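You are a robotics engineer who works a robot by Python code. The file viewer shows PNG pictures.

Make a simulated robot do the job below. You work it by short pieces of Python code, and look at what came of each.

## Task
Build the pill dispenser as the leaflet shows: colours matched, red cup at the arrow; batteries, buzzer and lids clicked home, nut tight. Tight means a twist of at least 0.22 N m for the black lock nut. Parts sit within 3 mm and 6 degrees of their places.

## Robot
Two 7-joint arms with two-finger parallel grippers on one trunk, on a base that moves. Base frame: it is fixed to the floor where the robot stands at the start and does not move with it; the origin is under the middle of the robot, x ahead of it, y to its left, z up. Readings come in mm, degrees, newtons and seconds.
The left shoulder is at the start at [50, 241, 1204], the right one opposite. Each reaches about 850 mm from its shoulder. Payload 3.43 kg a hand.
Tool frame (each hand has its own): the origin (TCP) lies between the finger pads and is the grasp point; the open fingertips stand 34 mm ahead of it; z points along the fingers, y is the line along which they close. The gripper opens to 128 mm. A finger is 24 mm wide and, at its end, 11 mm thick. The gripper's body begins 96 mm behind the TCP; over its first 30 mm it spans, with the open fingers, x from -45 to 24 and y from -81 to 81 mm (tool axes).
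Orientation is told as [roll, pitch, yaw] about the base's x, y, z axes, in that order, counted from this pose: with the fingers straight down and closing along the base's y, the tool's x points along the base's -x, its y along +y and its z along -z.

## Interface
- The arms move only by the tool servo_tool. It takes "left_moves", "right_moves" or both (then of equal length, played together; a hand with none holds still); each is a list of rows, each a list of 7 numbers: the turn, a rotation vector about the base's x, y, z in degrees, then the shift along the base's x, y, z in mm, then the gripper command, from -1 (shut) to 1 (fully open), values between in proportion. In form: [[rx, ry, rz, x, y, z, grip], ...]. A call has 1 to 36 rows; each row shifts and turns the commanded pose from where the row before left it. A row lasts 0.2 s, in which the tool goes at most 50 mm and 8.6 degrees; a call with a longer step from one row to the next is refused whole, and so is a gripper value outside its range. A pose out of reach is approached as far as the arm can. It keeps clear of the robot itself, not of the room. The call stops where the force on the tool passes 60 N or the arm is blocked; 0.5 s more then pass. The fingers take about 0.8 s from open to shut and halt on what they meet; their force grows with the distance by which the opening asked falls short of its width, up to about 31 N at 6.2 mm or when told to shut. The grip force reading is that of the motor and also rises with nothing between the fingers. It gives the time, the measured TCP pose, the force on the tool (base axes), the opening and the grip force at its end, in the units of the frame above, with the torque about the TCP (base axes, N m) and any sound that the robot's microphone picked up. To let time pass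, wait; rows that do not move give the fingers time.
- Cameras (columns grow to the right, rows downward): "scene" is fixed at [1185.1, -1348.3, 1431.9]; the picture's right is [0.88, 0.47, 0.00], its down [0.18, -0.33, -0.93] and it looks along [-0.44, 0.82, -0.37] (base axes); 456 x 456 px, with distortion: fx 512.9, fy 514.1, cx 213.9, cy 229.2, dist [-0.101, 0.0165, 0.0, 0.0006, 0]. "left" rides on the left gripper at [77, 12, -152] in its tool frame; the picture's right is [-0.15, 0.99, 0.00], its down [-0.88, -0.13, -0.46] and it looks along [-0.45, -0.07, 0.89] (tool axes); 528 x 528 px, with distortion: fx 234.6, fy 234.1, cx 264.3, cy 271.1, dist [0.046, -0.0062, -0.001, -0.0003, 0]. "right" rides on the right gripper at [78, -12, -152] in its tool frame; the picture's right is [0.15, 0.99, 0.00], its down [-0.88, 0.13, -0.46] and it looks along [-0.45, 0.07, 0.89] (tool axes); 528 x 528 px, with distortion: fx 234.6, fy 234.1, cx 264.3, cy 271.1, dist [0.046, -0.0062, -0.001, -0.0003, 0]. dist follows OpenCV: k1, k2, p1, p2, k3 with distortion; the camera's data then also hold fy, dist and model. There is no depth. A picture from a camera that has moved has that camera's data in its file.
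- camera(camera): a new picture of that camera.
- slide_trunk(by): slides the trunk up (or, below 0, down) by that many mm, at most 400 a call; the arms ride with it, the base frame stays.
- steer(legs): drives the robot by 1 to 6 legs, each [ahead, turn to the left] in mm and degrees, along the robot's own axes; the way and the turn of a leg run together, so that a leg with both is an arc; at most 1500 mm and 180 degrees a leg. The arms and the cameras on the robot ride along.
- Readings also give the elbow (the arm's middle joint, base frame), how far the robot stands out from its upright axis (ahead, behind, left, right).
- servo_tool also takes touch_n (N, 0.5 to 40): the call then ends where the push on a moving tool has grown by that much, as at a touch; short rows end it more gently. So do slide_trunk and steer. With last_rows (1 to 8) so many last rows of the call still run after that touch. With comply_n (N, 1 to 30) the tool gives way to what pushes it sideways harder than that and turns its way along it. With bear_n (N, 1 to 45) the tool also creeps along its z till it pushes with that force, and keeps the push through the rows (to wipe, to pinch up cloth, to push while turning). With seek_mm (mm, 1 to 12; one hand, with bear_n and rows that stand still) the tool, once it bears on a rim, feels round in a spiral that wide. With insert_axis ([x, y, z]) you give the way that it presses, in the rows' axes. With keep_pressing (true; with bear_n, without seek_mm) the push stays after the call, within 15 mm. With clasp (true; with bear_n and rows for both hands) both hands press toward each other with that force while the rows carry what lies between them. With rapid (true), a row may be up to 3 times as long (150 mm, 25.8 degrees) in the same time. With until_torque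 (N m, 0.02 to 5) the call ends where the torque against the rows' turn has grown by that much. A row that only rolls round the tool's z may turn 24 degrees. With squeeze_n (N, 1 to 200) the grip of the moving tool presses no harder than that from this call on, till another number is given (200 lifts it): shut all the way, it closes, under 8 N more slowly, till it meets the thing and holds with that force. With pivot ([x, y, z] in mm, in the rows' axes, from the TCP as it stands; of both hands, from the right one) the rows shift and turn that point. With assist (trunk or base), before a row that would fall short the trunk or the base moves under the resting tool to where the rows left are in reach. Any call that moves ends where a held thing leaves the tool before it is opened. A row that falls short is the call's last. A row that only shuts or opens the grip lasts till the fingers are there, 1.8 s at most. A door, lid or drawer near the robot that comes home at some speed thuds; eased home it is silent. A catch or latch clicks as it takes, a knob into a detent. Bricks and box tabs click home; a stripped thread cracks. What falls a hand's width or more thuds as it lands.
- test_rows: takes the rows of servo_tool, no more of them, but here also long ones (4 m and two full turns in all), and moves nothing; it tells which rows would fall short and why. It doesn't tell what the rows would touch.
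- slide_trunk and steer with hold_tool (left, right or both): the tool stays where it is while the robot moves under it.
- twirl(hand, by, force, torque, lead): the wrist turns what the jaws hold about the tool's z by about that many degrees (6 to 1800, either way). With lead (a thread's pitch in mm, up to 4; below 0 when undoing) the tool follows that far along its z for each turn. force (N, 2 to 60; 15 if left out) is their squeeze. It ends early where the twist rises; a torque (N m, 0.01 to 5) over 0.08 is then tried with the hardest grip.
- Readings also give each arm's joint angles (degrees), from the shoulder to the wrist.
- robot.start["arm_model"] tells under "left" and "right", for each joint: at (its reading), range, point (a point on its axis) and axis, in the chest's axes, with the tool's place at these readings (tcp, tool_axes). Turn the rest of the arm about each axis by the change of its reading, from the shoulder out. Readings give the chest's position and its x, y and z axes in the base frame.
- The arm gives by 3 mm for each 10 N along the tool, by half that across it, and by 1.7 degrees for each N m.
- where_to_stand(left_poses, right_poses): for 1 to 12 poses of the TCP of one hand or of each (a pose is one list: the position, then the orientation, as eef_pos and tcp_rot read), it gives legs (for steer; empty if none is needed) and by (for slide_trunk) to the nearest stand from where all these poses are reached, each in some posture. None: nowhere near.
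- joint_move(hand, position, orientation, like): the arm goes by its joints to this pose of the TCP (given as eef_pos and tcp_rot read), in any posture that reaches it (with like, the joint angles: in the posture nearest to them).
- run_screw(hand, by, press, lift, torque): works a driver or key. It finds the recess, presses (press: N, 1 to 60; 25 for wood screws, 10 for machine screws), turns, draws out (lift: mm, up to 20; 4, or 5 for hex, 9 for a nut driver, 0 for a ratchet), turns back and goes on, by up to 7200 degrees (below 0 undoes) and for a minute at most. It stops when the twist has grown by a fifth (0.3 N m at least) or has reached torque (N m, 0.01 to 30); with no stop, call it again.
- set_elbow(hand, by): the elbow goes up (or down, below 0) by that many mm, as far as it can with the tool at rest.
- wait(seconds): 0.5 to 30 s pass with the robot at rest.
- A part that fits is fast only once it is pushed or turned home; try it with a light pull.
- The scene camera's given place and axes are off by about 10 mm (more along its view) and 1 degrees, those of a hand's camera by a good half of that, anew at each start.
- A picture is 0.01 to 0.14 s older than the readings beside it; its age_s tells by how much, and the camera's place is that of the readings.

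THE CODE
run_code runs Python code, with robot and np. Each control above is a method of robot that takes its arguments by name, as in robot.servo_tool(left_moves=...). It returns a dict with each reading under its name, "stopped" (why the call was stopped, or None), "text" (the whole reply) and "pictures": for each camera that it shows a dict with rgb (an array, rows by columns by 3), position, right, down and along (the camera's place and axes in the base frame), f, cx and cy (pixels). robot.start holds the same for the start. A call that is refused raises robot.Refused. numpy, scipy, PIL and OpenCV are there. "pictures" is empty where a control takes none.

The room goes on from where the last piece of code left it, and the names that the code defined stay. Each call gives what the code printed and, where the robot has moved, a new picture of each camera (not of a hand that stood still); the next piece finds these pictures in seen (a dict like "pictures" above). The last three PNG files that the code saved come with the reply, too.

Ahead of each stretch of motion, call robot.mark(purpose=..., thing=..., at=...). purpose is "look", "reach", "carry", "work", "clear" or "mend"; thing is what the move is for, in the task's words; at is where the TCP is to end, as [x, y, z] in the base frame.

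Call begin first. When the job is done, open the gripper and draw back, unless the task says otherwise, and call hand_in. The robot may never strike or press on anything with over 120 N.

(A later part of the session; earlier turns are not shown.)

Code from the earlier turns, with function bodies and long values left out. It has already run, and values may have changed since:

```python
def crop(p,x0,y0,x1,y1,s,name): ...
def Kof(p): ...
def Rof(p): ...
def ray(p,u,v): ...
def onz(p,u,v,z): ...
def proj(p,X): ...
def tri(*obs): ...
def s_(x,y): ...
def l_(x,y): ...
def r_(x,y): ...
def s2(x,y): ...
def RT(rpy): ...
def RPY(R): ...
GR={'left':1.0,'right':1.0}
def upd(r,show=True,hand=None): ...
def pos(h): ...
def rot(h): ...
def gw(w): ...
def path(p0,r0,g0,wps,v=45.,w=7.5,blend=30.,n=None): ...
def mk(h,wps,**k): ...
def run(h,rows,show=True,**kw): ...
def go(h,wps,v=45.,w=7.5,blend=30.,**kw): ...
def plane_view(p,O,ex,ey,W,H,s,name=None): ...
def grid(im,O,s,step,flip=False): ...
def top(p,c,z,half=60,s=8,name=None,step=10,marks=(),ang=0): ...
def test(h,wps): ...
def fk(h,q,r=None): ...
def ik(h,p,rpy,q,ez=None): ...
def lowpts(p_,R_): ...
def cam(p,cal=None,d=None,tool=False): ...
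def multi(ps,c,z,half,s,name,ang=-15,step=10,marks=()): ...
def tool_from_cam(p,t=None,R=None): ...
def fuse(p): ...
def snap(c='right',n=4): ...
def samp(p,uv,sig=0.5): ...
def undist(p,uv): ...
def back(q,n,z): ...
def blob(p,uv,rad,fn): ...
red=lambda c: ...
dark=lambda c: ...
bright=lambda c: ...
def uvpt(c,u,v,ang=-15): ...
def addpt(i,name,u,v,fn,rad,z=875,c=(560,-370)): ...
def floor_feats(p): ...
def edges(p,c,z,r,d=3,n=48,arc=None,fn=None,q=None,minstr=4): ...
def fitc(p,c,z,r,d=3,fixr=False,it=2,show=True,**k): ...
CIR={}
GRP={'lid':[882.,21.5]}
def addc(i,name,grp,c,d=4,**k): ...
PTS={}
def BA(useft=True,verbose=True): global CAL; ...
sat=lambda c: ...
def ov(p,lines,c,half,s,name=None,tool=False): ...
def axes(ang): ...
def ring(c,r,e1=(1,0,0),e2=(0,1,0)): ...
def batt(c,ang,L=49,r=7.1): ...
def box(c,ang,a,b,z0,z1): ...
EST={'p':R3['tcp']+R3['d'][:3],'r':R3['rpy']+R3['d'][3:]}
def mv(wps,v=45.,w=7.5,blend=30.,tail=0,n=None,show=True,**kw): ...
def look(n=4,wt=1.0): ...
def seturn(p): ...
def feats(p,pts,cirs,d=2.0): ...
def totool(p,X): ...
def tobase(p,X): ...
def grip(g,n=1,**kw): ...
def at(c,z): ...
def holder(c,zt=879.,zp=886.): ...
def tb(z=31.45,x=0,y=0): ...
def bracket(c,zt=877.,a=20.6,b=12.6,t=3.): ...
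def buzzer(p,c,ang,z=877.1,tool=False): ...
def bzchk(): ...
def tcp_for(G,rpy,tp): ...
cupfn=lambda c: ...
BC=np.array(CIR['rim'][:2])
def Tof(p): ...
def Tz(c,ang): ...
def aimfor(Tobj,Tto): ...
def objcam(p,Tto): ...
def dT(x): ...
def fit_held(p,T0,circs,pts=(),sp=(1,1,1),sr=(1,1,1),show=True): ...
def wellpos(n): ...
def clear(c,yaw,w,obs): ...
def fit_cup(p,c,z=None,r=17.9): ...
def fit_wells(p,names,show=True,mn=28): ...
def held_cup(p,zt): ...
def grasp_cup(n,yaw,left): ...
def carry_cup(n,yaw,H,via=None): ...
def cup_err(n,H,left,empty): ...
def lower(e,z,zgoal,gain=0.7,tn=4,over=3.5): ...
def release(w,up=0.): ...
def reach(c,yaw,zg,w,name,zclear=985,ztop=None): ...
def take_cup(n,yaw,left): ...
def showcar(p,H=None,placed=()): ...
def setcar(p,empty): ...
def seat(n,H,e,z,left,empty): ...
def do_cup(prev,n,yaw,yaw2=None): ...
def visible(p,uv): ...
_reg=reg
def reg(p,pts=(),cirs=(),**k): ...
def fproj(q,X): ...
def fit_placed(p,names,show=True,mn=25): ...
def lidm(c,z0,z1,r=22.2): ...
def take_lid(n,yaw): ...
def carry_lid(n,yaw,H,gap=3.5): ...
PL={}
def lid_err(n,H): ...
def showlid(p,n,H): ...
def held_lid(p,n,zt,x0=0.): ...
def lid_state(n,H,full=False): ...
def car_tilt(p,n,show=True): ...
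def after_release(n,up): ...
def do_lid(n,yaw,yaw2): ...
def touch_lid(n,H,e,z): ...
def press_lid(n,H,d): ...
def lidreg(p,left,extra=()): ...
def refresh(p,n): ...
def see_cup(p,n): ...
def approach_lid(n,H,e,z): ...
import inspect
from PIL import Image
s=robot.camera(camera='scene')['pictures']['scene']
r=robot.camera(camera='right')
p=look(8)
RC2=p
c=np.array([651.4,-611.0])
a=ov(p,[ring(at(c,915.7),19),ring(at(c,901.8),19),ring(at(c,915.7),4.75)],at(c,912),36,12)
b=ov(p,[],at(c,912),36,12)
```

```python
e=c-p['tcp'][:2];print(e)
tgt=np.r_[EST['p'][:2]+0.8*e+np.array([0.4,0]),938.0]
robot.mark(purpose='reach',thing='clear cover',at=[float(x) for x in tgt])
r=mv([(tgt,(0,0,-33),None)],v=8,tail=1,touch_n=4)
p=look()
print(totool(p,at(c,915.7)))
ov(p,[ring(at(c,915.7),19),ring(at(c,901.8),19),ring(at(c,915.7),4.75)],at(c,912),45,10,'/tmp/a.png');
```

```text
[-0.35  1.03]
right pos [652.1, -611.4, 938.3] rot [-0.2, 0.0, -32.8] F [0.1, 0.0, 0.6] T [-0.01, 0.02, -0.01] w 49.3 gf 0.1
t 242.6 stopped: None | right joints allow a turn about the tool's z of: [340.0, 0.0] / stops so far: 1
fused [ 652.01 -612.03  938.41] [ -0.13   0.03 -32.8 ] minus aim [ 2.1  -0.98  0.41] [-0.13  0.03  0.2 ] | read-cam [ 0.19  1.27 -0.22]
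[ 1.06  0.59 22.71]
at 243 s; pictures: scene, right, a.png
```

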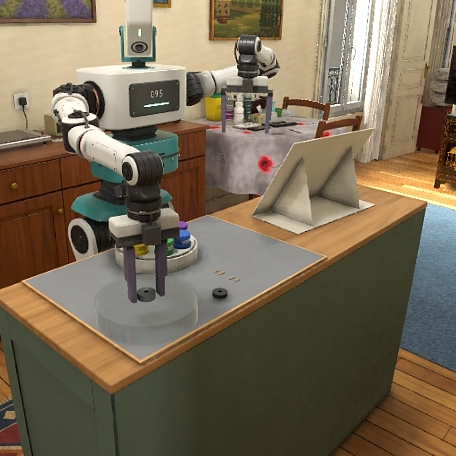

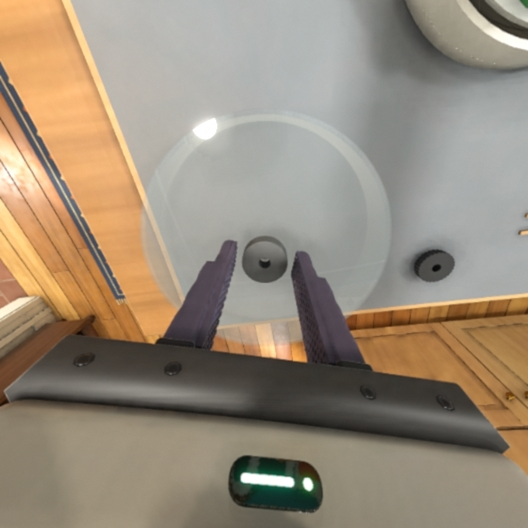

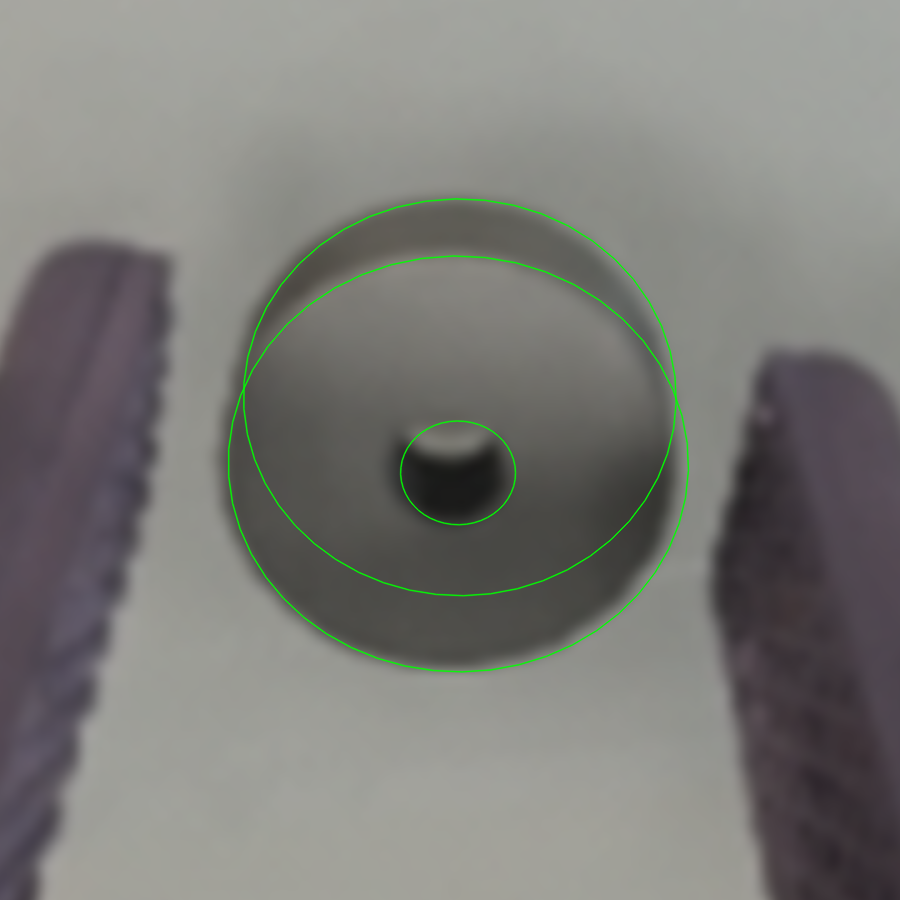

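```python
r=grip(-1,squeeze_n=200)
p=look();PG=p
def knobfit(p,c,ztop):
    q=cam(p)
    # outline: far half is the top edge, near half the foot
    a0=p['rpy'][2]
    o=fitc(p,c,ztop,19.0,2.5,fn=dark,fixr=True,arc=(a0-75,a0+75))
    return o
o=knobfit(p,c+np.array([-.4,-.6]),915.7)
ck=o[0];print(totool(p,at(ck,915.7)))
ov(p,[ring(at(ck,915.7),19),ring(at(ck,901.8),19),ring(at(ck,915.7),4.75)],at(c,912),45,10,'/tmp/a.png');
test('right',[(at(EST['p'],1000),(0,0,-35)),(at((620,-560),1060),(0,0,-35)),(at(BC,1060),(0,0,-35)),(at(BC,974),(0,0,-35))])
```

```text
right pos [652.6, -611.5, 937.3] rot [-0.2, -0.1, -32.8] F [0.9, -0.4, 1.2] T [-0.11, 0.11, -0.01] w 36.5 gf 30.8
t 243.9 stopped: None | right joints allow a turn about the tool's z of: [340.0, 0.0] / stops so far: 1
fused [ 652.54 -611.12  937.66] [ -0.14  -0.03 -32.73] minus aim [ 2.63 -0.07 -0.34] [-0.14 -0.03  0.27] | read-cam [ 0.12 -0.76 -0.72]
c [ 651.07 -610.3 ] r 19.00 n 32 med 0.07
[ 1.69 -0.04 21.96]
(array([ 503.22, -356.56,  974.  ]), (0, 0, -35)) every row is in reach
at 244 s; pictures: scene, right, a.png
```

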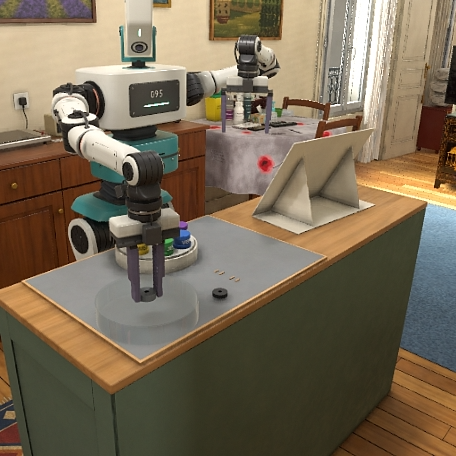

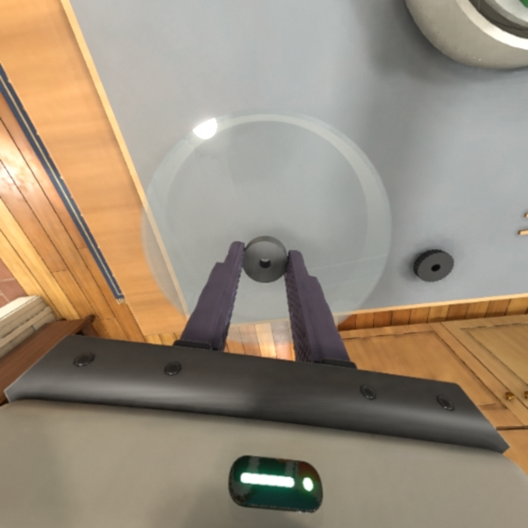

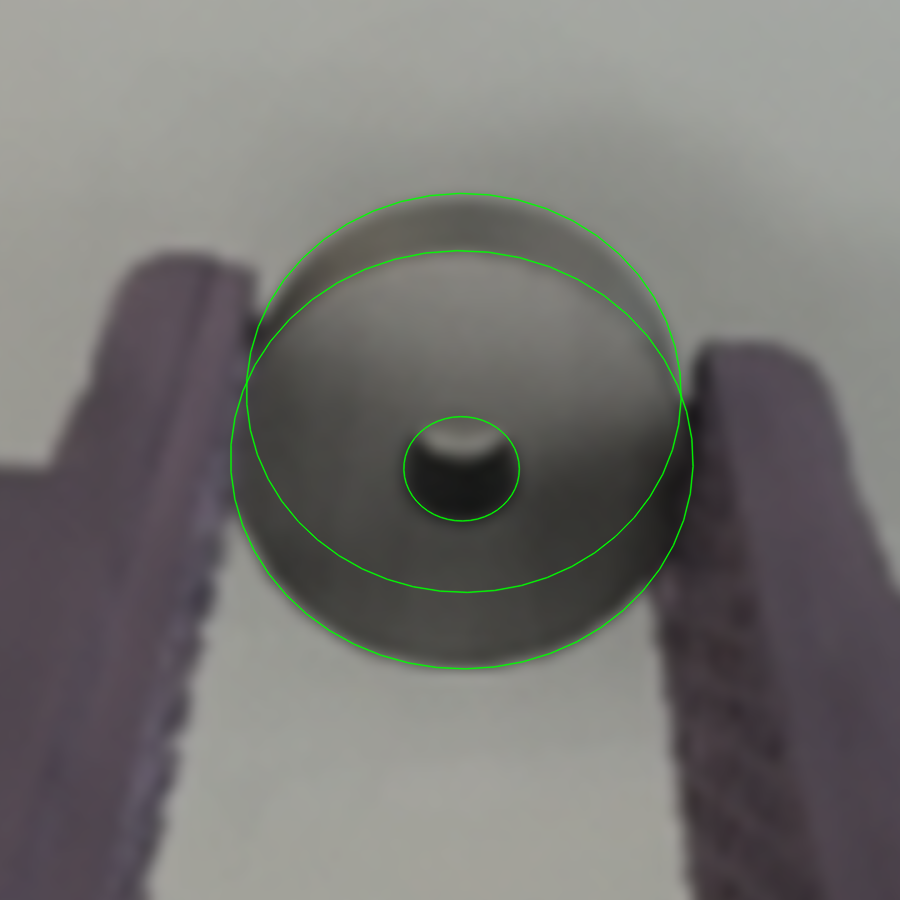

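```python
print({k:round(float(np.hypot(*(np.array(v[:2])-BC[:2]))),1) for k,v in PL.items()})
TK=np.array([1.6,0,22.])
rp=(0,0,-35)
tg=tcp_for(at(BC,990),rp,TK);print(tg)
robot.mark(purpose='carry',thing='clear cover',at=[float(tg[0]),float(tg[1]),974.])
p0=EST['p'].copy()
wps=[(at(p0,985),(0,0,-34),None),(at((618,-556),1052),rp,None),(at((575,-480),1062),rp,None),(at(tg,1062),rp,None),(tg,rp,None)]
r=mv(wps,v=28,blend=22,tail=2)
p=look();PC1=p
ck=tobase(p,TK);print(ck)
q=cam(p,tool=True)
a=ov(p,[ring(TK,19),ring(TK+[0,0,14],19),ring(TK,4.75),ring(TK+[0,0,14],106),ring(TK+[0,0,58.2],106)],TK+[0,0,20],170,3,'/tmp/a.png',tool=True)
a=ov(p,[ring(TK,19),ring(TK+[0,0,14],19),ring(TK,4.75)],TK+[0,0,5],45,10,'/tmp/b.png',tool=True)
```

```text
{'pink': 70.4, 'red': 69.9, 'green': 68.4, 'blue': 69.7, 'orange': 69.6, 'purple': 71.3, 'yellow': 68.6}
[ 504.53 -357.48 1012.  ]
right pos [505.1, -356.3, 1010.8] rot [0.2, 0.1, -34.5] F [-0.4, -0.3, -2.2] T [0.03, 0.0, 0.01] w 36.5 gf 30.4
t 247.7 stopped: None | right joints allow a turn about the tool's z of: [270.0, -70.0] / stops so far: 1
fused [ 506.11 -357.24 1011.11] [  0.2    0.06 -34.47] minus aim [ 1.58  0.24 -0.89] [0.2  0.06 0.53] | read-cam [-2.02  1.88 -0.62]
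[ 504.82 -356.26  989.11]
at 248 s; pictures: scene, right, a.png, b.png
```

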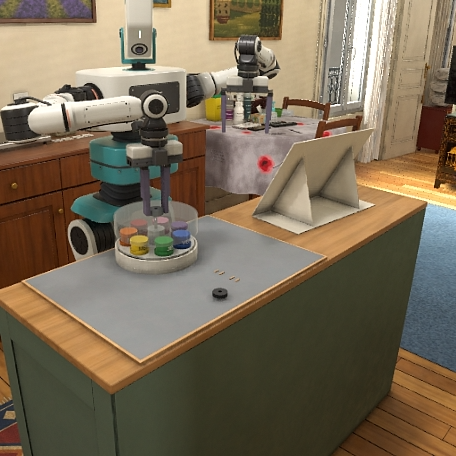

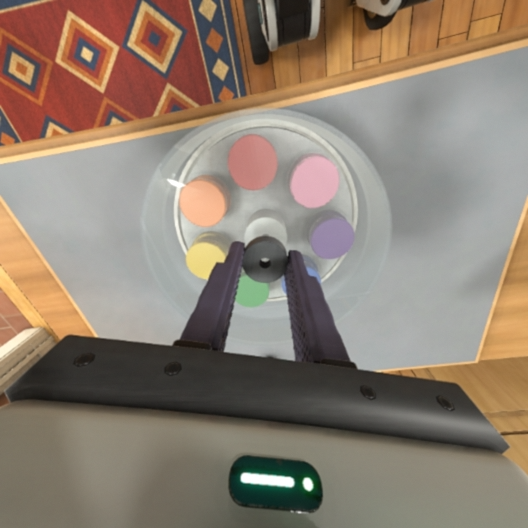

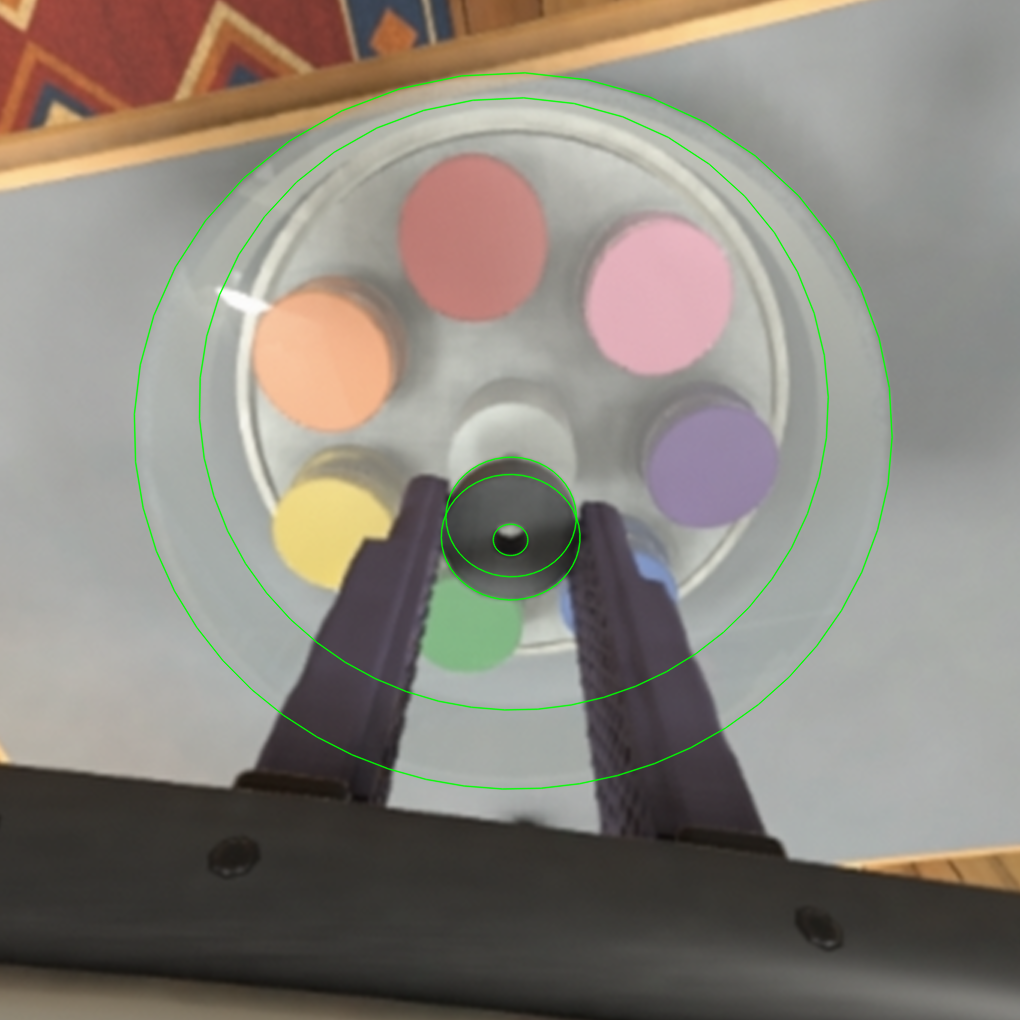

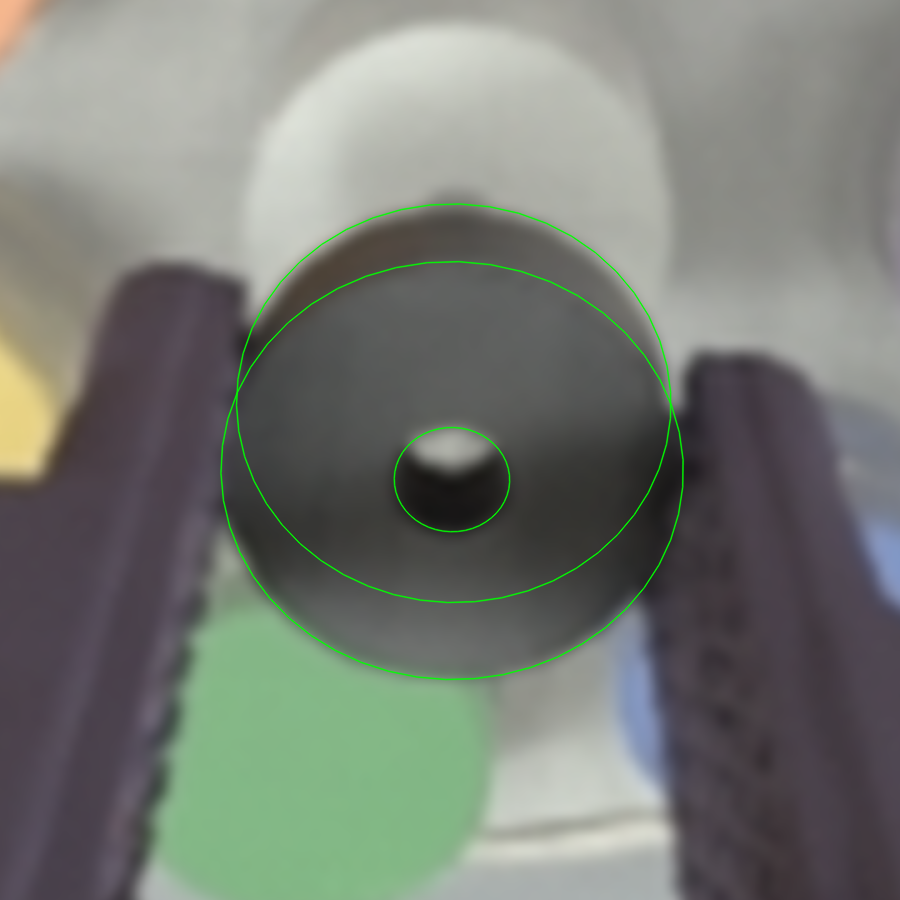

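```python
p=look(10);PC1=p
print(CIR['rim'],GRP[CIR['rim'][2]],BC)
p.pop('d',None)
o=fitc(p,BC,893.7,106,3.0,fn=bright,fixr=False)
o1=fitc(p,BC,893.7,106,3.0,fn=bright,fixr=True)
a0=p['rpy'][2]+180
o2=fitc(p,BC,936,22,2.5,fn=bright,fixr=True,arc=(a0-100,a0+100))
ck=tobase(p,TK+[0,0,16]);print('hole',ck)
print('err rim',ck[:2]-o1[0],'err hub',ck[:2]-o2[0])
ov(p,[ring(at(o1[0],893.7),106),ring(at(o2[0],936),22),ring(at(o1[0],936),3.5)],at(BC,900),110,5,'/tmp/a.png');
```

```text
fused [ 506.11 -357.24 1011.11] [  0.2    0.06 -34.47] minus aim [ 1.58  0.24 -0.89] [0.2  0.06 0.53] | read-cam [-2.02  1.88 -0.62]
[np.float64(503.2212835949896), np.float64(-356.561980613388), 'rim'] [np.float64(893.71267326145), np.float64(106.07599448366561)] [ 503.22 -356.56]
c [ 503.43 -355.74] r 105.80 n 32 med 0.10
c [ 503.63 -355.83] r 106.00 n 32 med 0.11
c [ 503.07 -355.22] r 22.00 n 45 med 0.14
hole [ 504.84 -356.2   973.11]
err rim [ 1.21 -0.37] err hub [ 1.77 -0.99]
at 248 s; pictures: a.png
```

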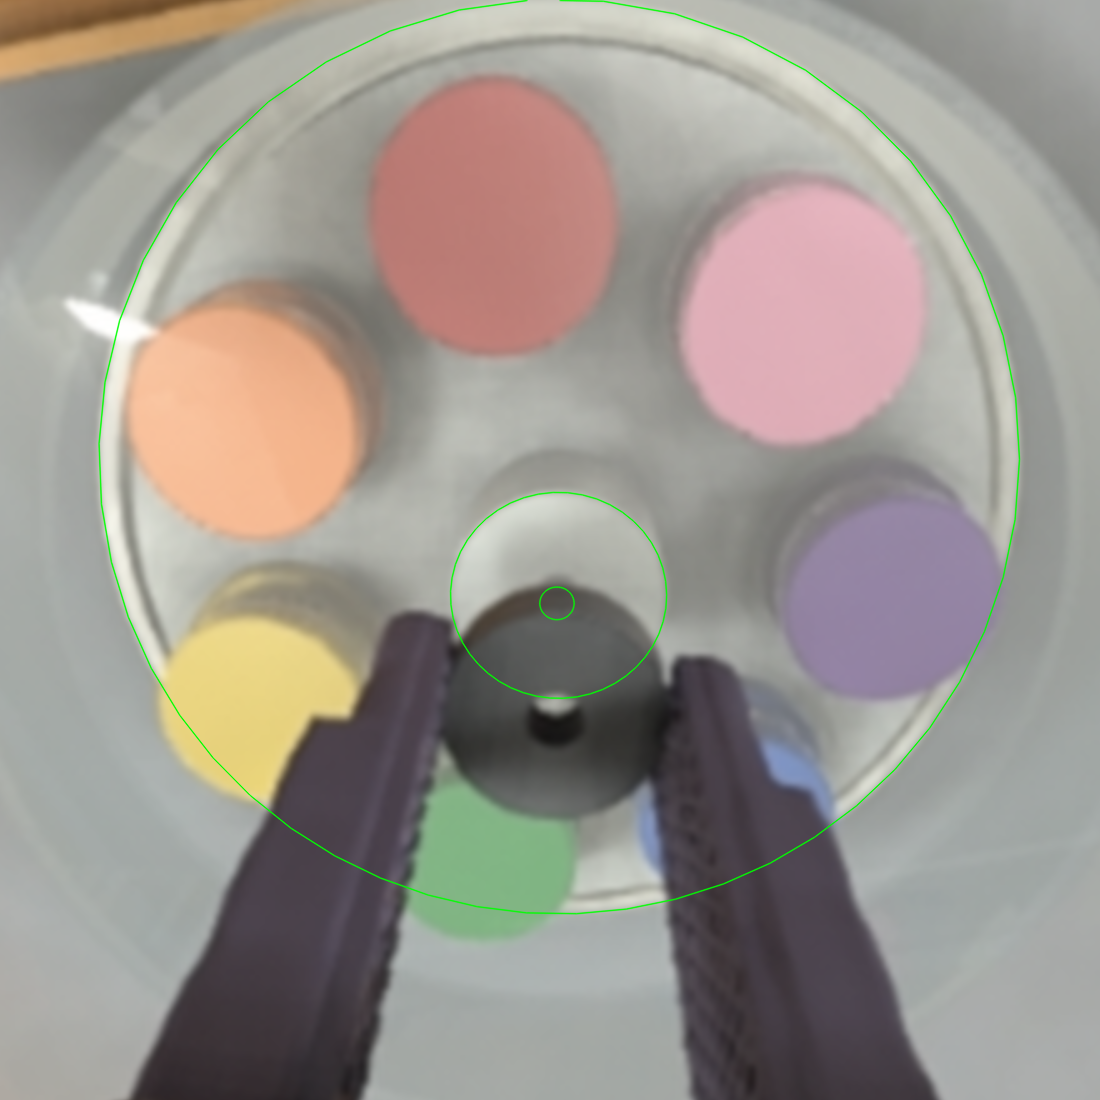

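```python
e=np.array([1.35,-0.55])
r=lower(e,1011.1,973.8,gain=0.85,tn=4,over=3.5)
p=look();PC2=p
print('knob top',tobase(p,TK))
ov(p,[ring(TK,19),ring(TK+[0,0,14],19),ring(TK,4.75)],TK+[0,0,5],45,10,'/tmp/b.png',tool=True)
s=snap('scene',6);crop(s,100,180,220,290,8,'/tmp/s.png')
```

```text
right pos [504.4, -356.4, 973.9] rot [0.1, 0.1, -35.0] F [0.0, 0.1, -2.7] T [-0.01, -0.01, 0.0] w 36.5 gf 31.1
t 251.9 stopped: stopped in row 18 (right hand): the force on the tool changed by as much as was asked; the commanded pose now lies on the row's line, as far along as the tool got | right joints allow a turn about the tool's z of: [270.0, -70.0] / stops so far: 1 / stopped in row 18 (right hand): the force on the tool changed by as much as was asked; the commanded pose now lies on the row's line, as far along as the tool got
fused [ 505.14 -356.22  974.51] [  0.13   0.09 -34.99] minus aim [  1.75   0.79 -37.49] [0.13 0.09 0.01] | read-cam [-1.48 -0.35 -1.21]
knob top [ 503.83 -355.25  952.51]
at 252 s; pictures: scene, right, b.png, s.png
```

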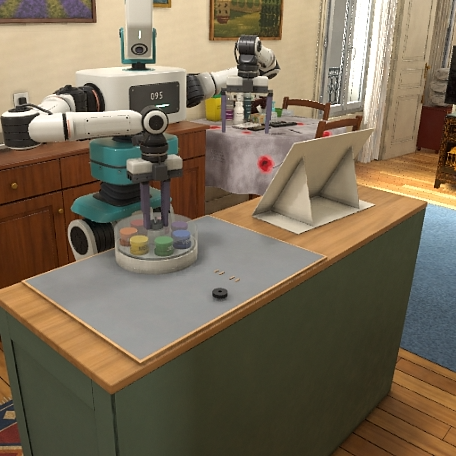

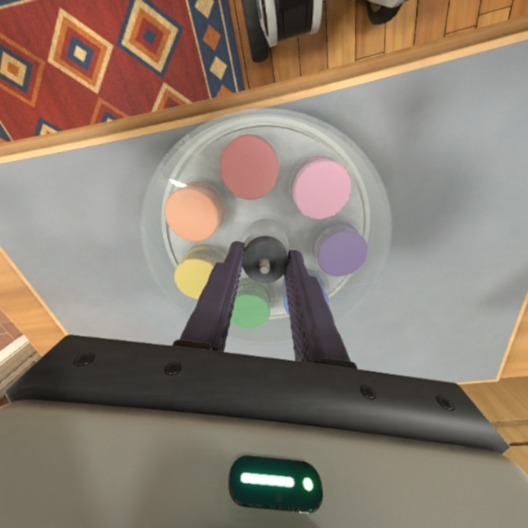

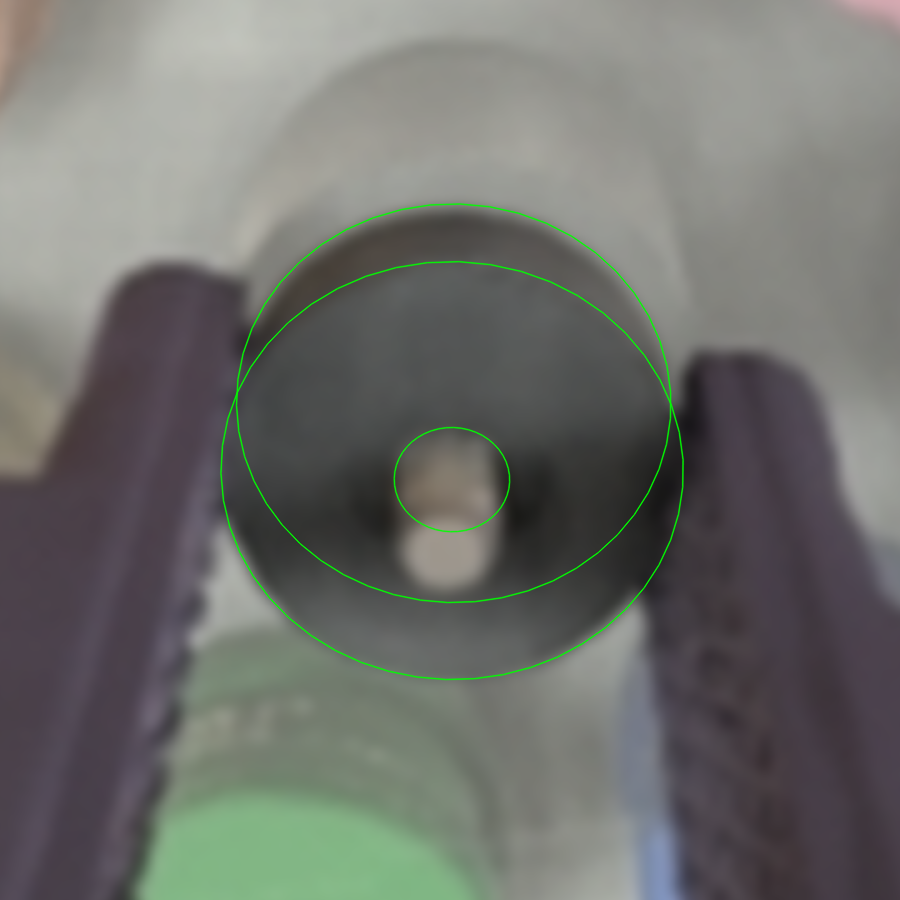

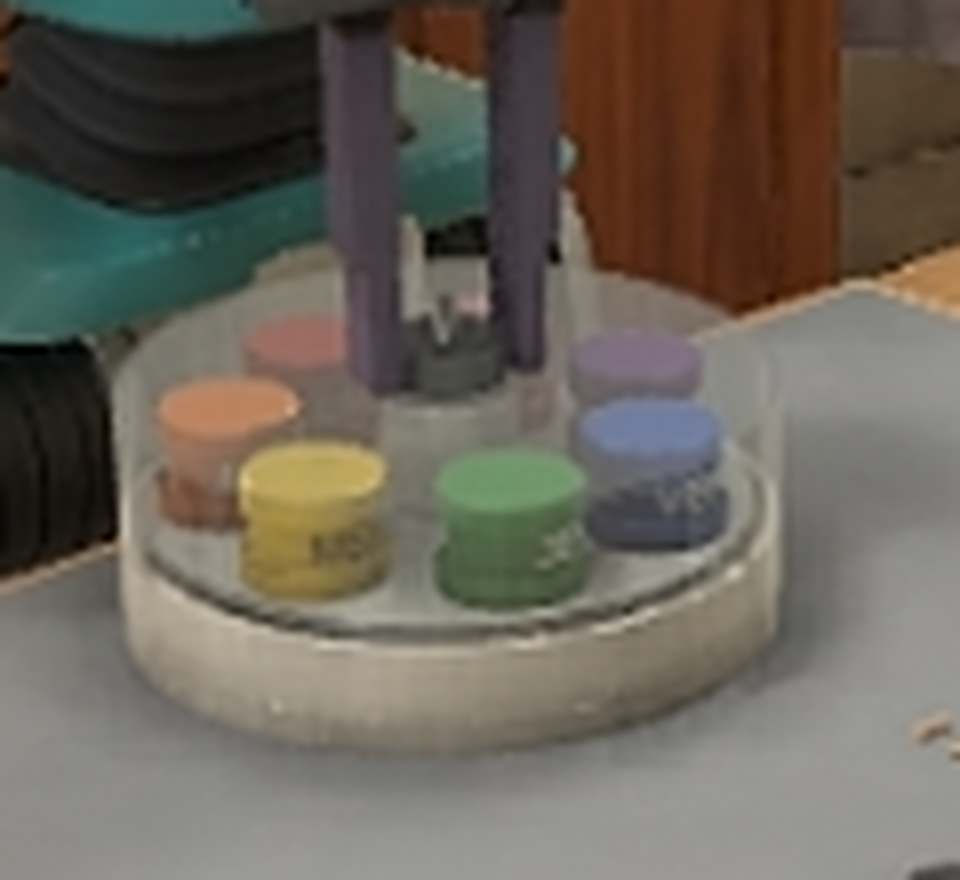

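```python
print(PTS['nut'])
ims=[]
for pp in (RC2,PG):
    N=PTS['nut']
    ims.append(ov(pp,[ring(N,17.5),ring(at(N,857.6),17.5),ring(N,3.5)],at(N,866),32,12))
    ims.append(ov(pp,[],at(N,866),32,12))
Image.fromarray(np.vstack([np.hstack(ims[:2]),np.hstack(ims[2:])])).save('/tmp/a.png')
N=PTS['nut']
for yaw in (-20,-30):
  for pit in (0,-1,-2,-3,-4):
    rp=(0,pit,yaw)
    t=tcp_for(at(N,866),rp,(0,0,27))
    test('right',[(at(BC,1010),(0,0,-35)),(at((660,-420),1000),rp),(at(t,930),rp),(t,rp)])
```

```text
[ 742.56 -461.16  873.03]
(array([ 742.56, -461.16,  893.  ]), (0, 0, -20)) right hand would fall short: row 3, 4 (row 3: joint 7 at its end (1 is at the shoulder); short by 9.0 mm and 0.0 degrees; no clear posture reaches the last pose from here; it does with the base 100.0 mm ahead and 0.0 to the left; it does with the tool turned by [-5.0, -14.0, 0.0] degrees about the base axes; with assist the robot looks for a place from which the rows are in reach)
(array([ 742.12, -461.  ,  893.  ]), (0, -1, -20)) right hand would fall short: row 3, 4 (row 3: joint 7 at its end (1 is at the shoulder); short by 3.0 mm and 0.0 degrees; no clear posture reaches the last pose from here; it does with the base 100.0 mm ahead and 0.0 to the left; it does with the tool turned by [-5.0, -14.0, 0.0] degrees about the base axes; with assist the robot looks for a place from which the rows are in reach)
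(array([ 741.68, -460.84,  892.98]), (0, -2, -20)) every row is in reach
(array([ 741.23, -460.68,  892.96]), (0, -3, -20)) every row is in reach
(array([ 740.79, -460.52,  892.93]), (0, -4, -20)) every row is in reach
(array([ 742.56, -461.16,  893.  ]), (0, 0, -30)) right hand would fall short: row 3, 4 (row 3: the arm is stretched; short by 9.0 mm and 0.0 degrees; no clear posture reaches the last pose from here; it does with the base 100.0 mm ahead and 0.0 to the left; it does with the tool turned by [-7.0, -13.0, 0.0] degrees about the base axes; with assist the robot looks for a place from which the rows are in reach)
(array([ 742.15, -460.93,  893.  ]), (0, -1, -30)) right hand would fall short: row 3, 4 (row 3: the arm is stretched; short by 4.0 mm and 0.0 degrees; no clear posture reaches the last pose from here; it does with the base 100.0 mm ahead and 0.0 to the left; it does with the tool turned by [-7.0, -13.0, 0.0] degrees about the base axes; with assist the robot looks for a place from which the rows are in reach)
(array([ 741.75, -460.69,  892.98]), (0, -2, -30)) right hand would fall short: row 4 (row 4: the arm is stretched; short by 13.0 mm and 0.0 degrees; the last pose is in reach with the trunk moved by -50.0 mm; with assist the robot looks for a place from which the rows are in reach)
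(array([ 741.34, -460.46,  892.96]), (0, -3, -30)) every row is in reach
(array([ 740.93, -460.22,  892.93]), (0, -4, -30)) every row is in reach
at 252 s; pictures: scene, a.png
```

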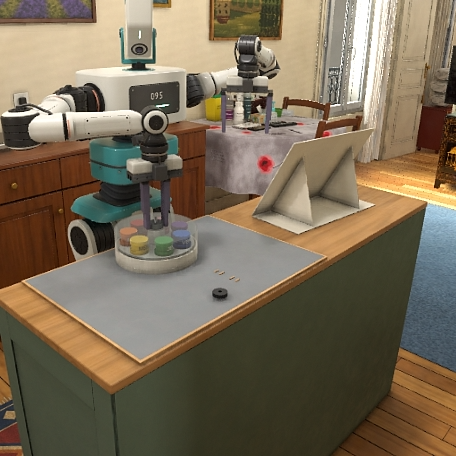

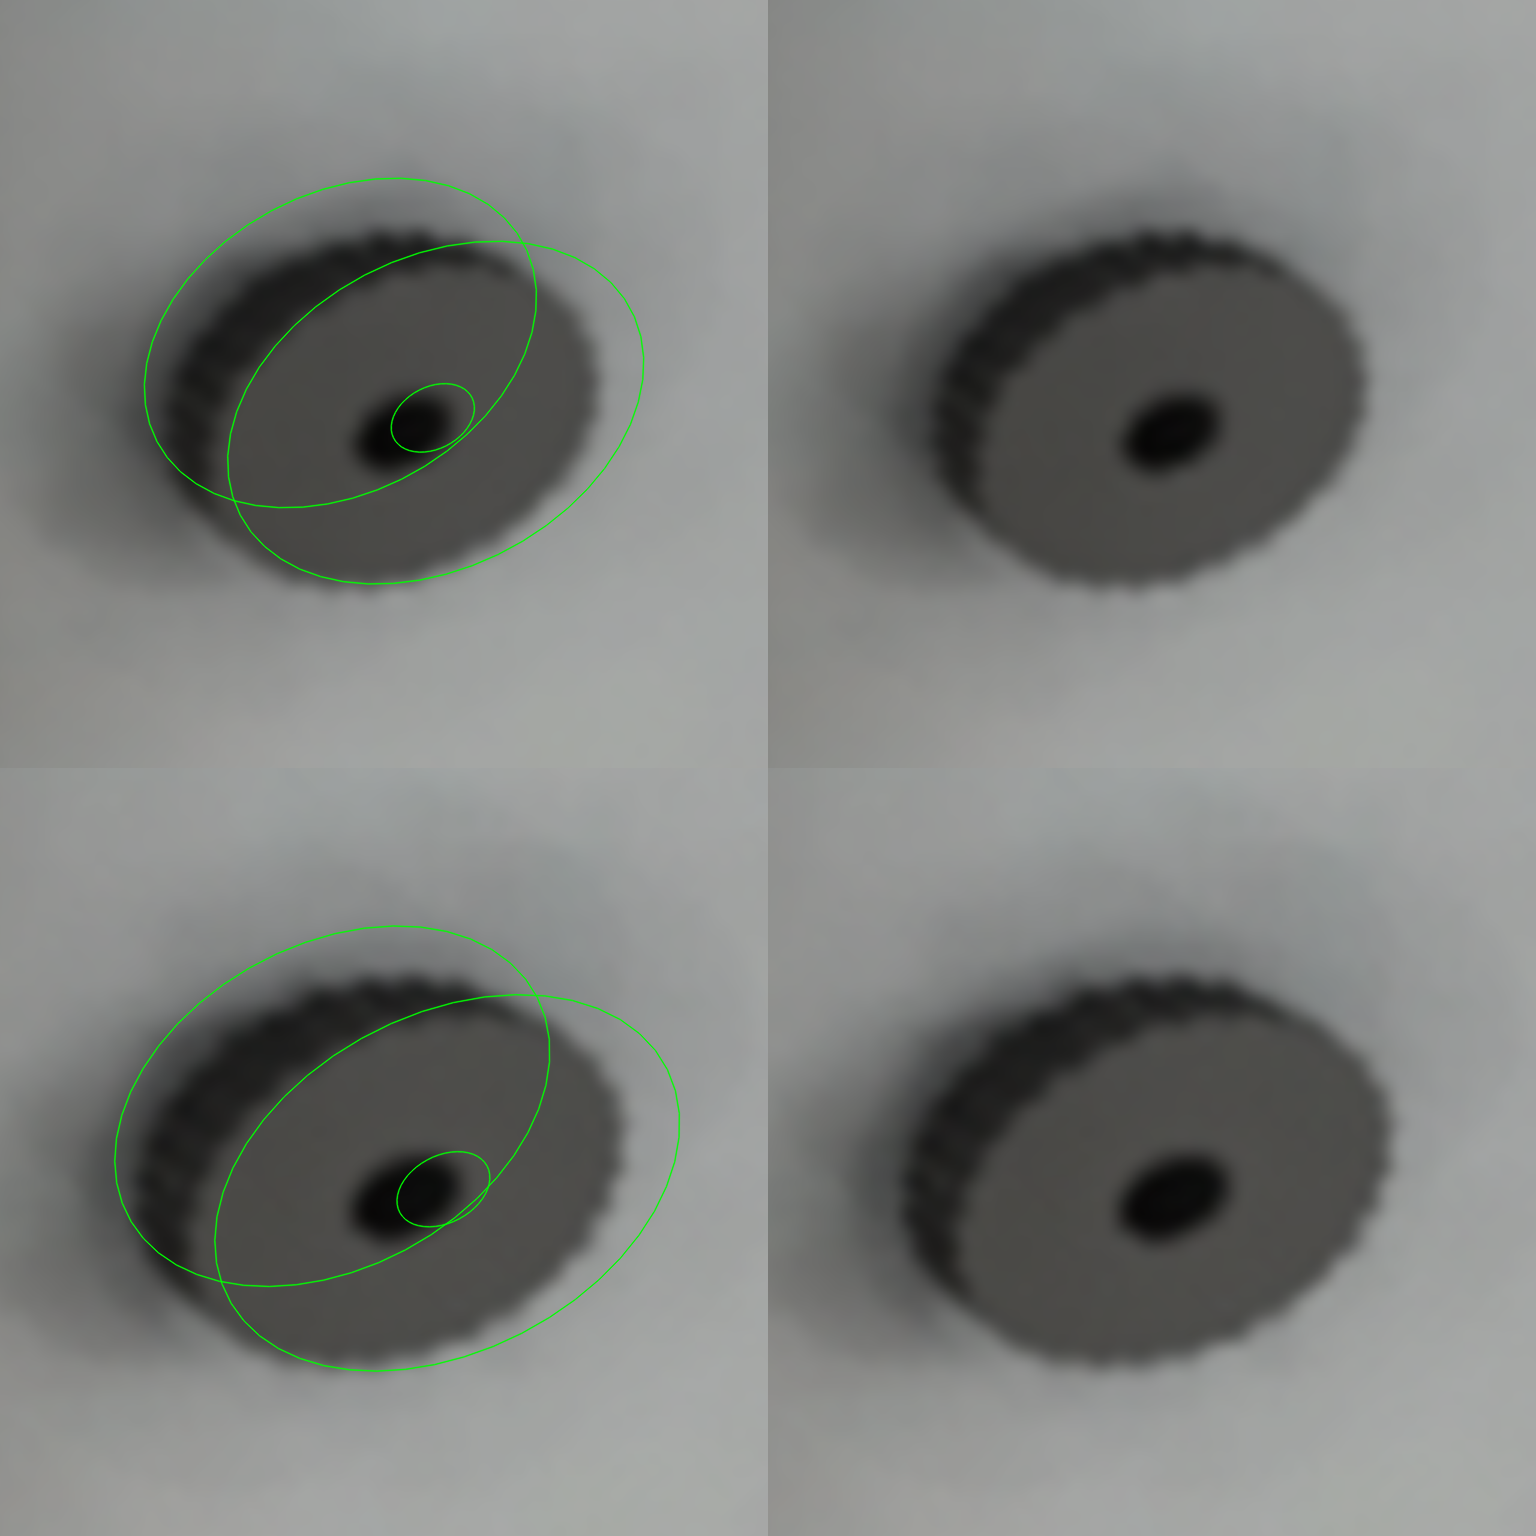

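```python
g=GR['right']
r=run('right',[[0,0,0,0,0,-1.0,g],[0,0,0,0,0,-1.0,g],[0,0,0,0,0,0,g],[0,0,0,0,0,0,g]])
p=look();print('knob top',tobase(p,TK))
o=fitc(p,BC,893.7,106,3.0,fn=bright,fixr=False)
s=snap('scene',8);crop(s,100,180,220,290,8,'/tmp/s.png')
```

```text
right pos [504.6, -356.4, 973.6] rot [0.0, 0.1, -35.0] F [-0.5, 0.1, 2.6] T [-0.07, 0.04, 0.03] w 36.5 gf 31.0
t 252.8 stopped: None | right joints allow a turn about the tool's z of: [270.0, -70.0] / stops so far: 1
fused [ 505.43 -356.2   973.85] [  0.07   0.02 -34.98] minus aim [  2.05   0.81 -38.15] [0.07 0.02 0.02] | read-cam [-1.67 -0.4  -0.51]
knob top [ 504.13 -355.26  951.85]
c [ 503.93 -355.38] r 105.51 n 31 med 0.10
at 253 s; pictures: scene, s.png
```

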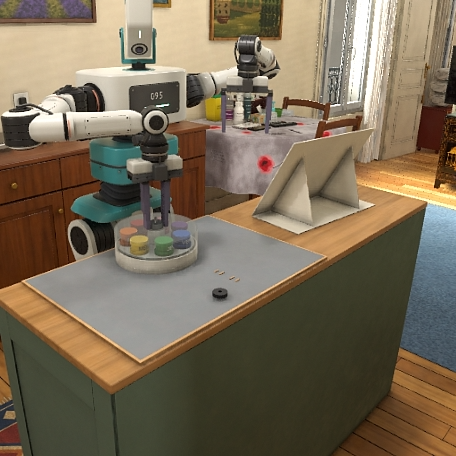

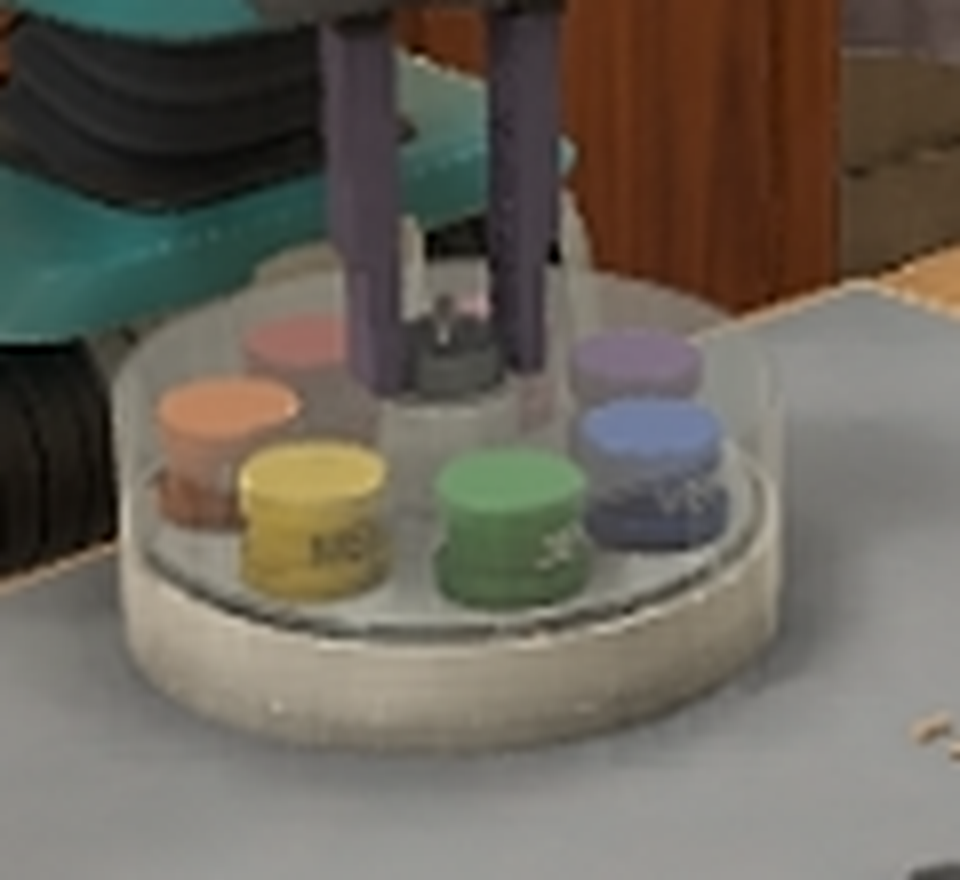

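```python
robot.mark(purpose='clear',thing='clear cover',at=[504.,-357.,1008.])
r=release(46,up=1.5)
p=look(8);PS=p
EST['p'][2]=p['tcp'][2]
N=np.array([742.2,-461.6])
rp=(0,-3,-21)
th=tcp_for(at(N,864+24),rp,(0,0,28));print(th)
robot.mark(purpose='reach',thing='black lock nut',at=[float(th[0]),float(th[1]),893.])
p0=EST['p'].copy()
r=mv([(at(p0,1016),(0,0,-34),None),(at((600,-398),1008),(0,-1,-28),None),(at((690,-438),985),(0,-2.5,-23),None),(at(th,945),rp,None),(th,rp,None)],v=32,blend=16,tail=2)
p=look(8);PN=p
a=ov(p,[ring(at(N,870),17),ring(at(N,857.6),17),ring(at(N,870),3.7)],at(N,866),36,12)
b=ov(p,[],at(N,866),36,12)
Image.fromarray(np.hstack([a,b])).save('/tmp/a.png')
ov(PS,[ring(at(BC,951.9),19),ring(at(BC,964.5),3.5)],at(BC,950),45,10,'/tmp/b.png');
```

```text
right pos [504.6, -356.9, 974.1] rot [0.0, 0.1, -35.0] F [0.5, 0.2, -0.1] T [-0.03, 0.0, 0.01] w 45.7 gf 0.1
t 253.9 stopped: None | right joints allow a turn about the tool's z of: [270.0, -70.0] / stops so far: 1
fused [ 505.38 -356.39  973.85] [  0.07   0.02 -34.97] minus aim [  1.99   0.62 -38.15] [0.07 0.02 0.03] | read-cam [-1.56 -1.02  0.5 ]
[ 740.83 -461.07  915.96]
right pos [742.2, -461.7, 917.0] rot [-0.3, -2.7, -20.9] F [-0.2, -0.4, -0.6] T [-0.01, -0.02, 0.0] w 45.7 gf 0.0
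t 257.1 stopped: None | right joints allow a turn about the tool's z of: [340.0, 0.0] / stops so far: 1
fused [ 742.07 -461.12  917.33] [ -0.24  -2.71 -20.86] minus aim [ 1.23 -0.05  1.36] [-0.24  0.29  0.14] | read-cam [ 0.27 -1.16 -0.65]
at 257 s; pictures: scene, right, a.png, b.png
```

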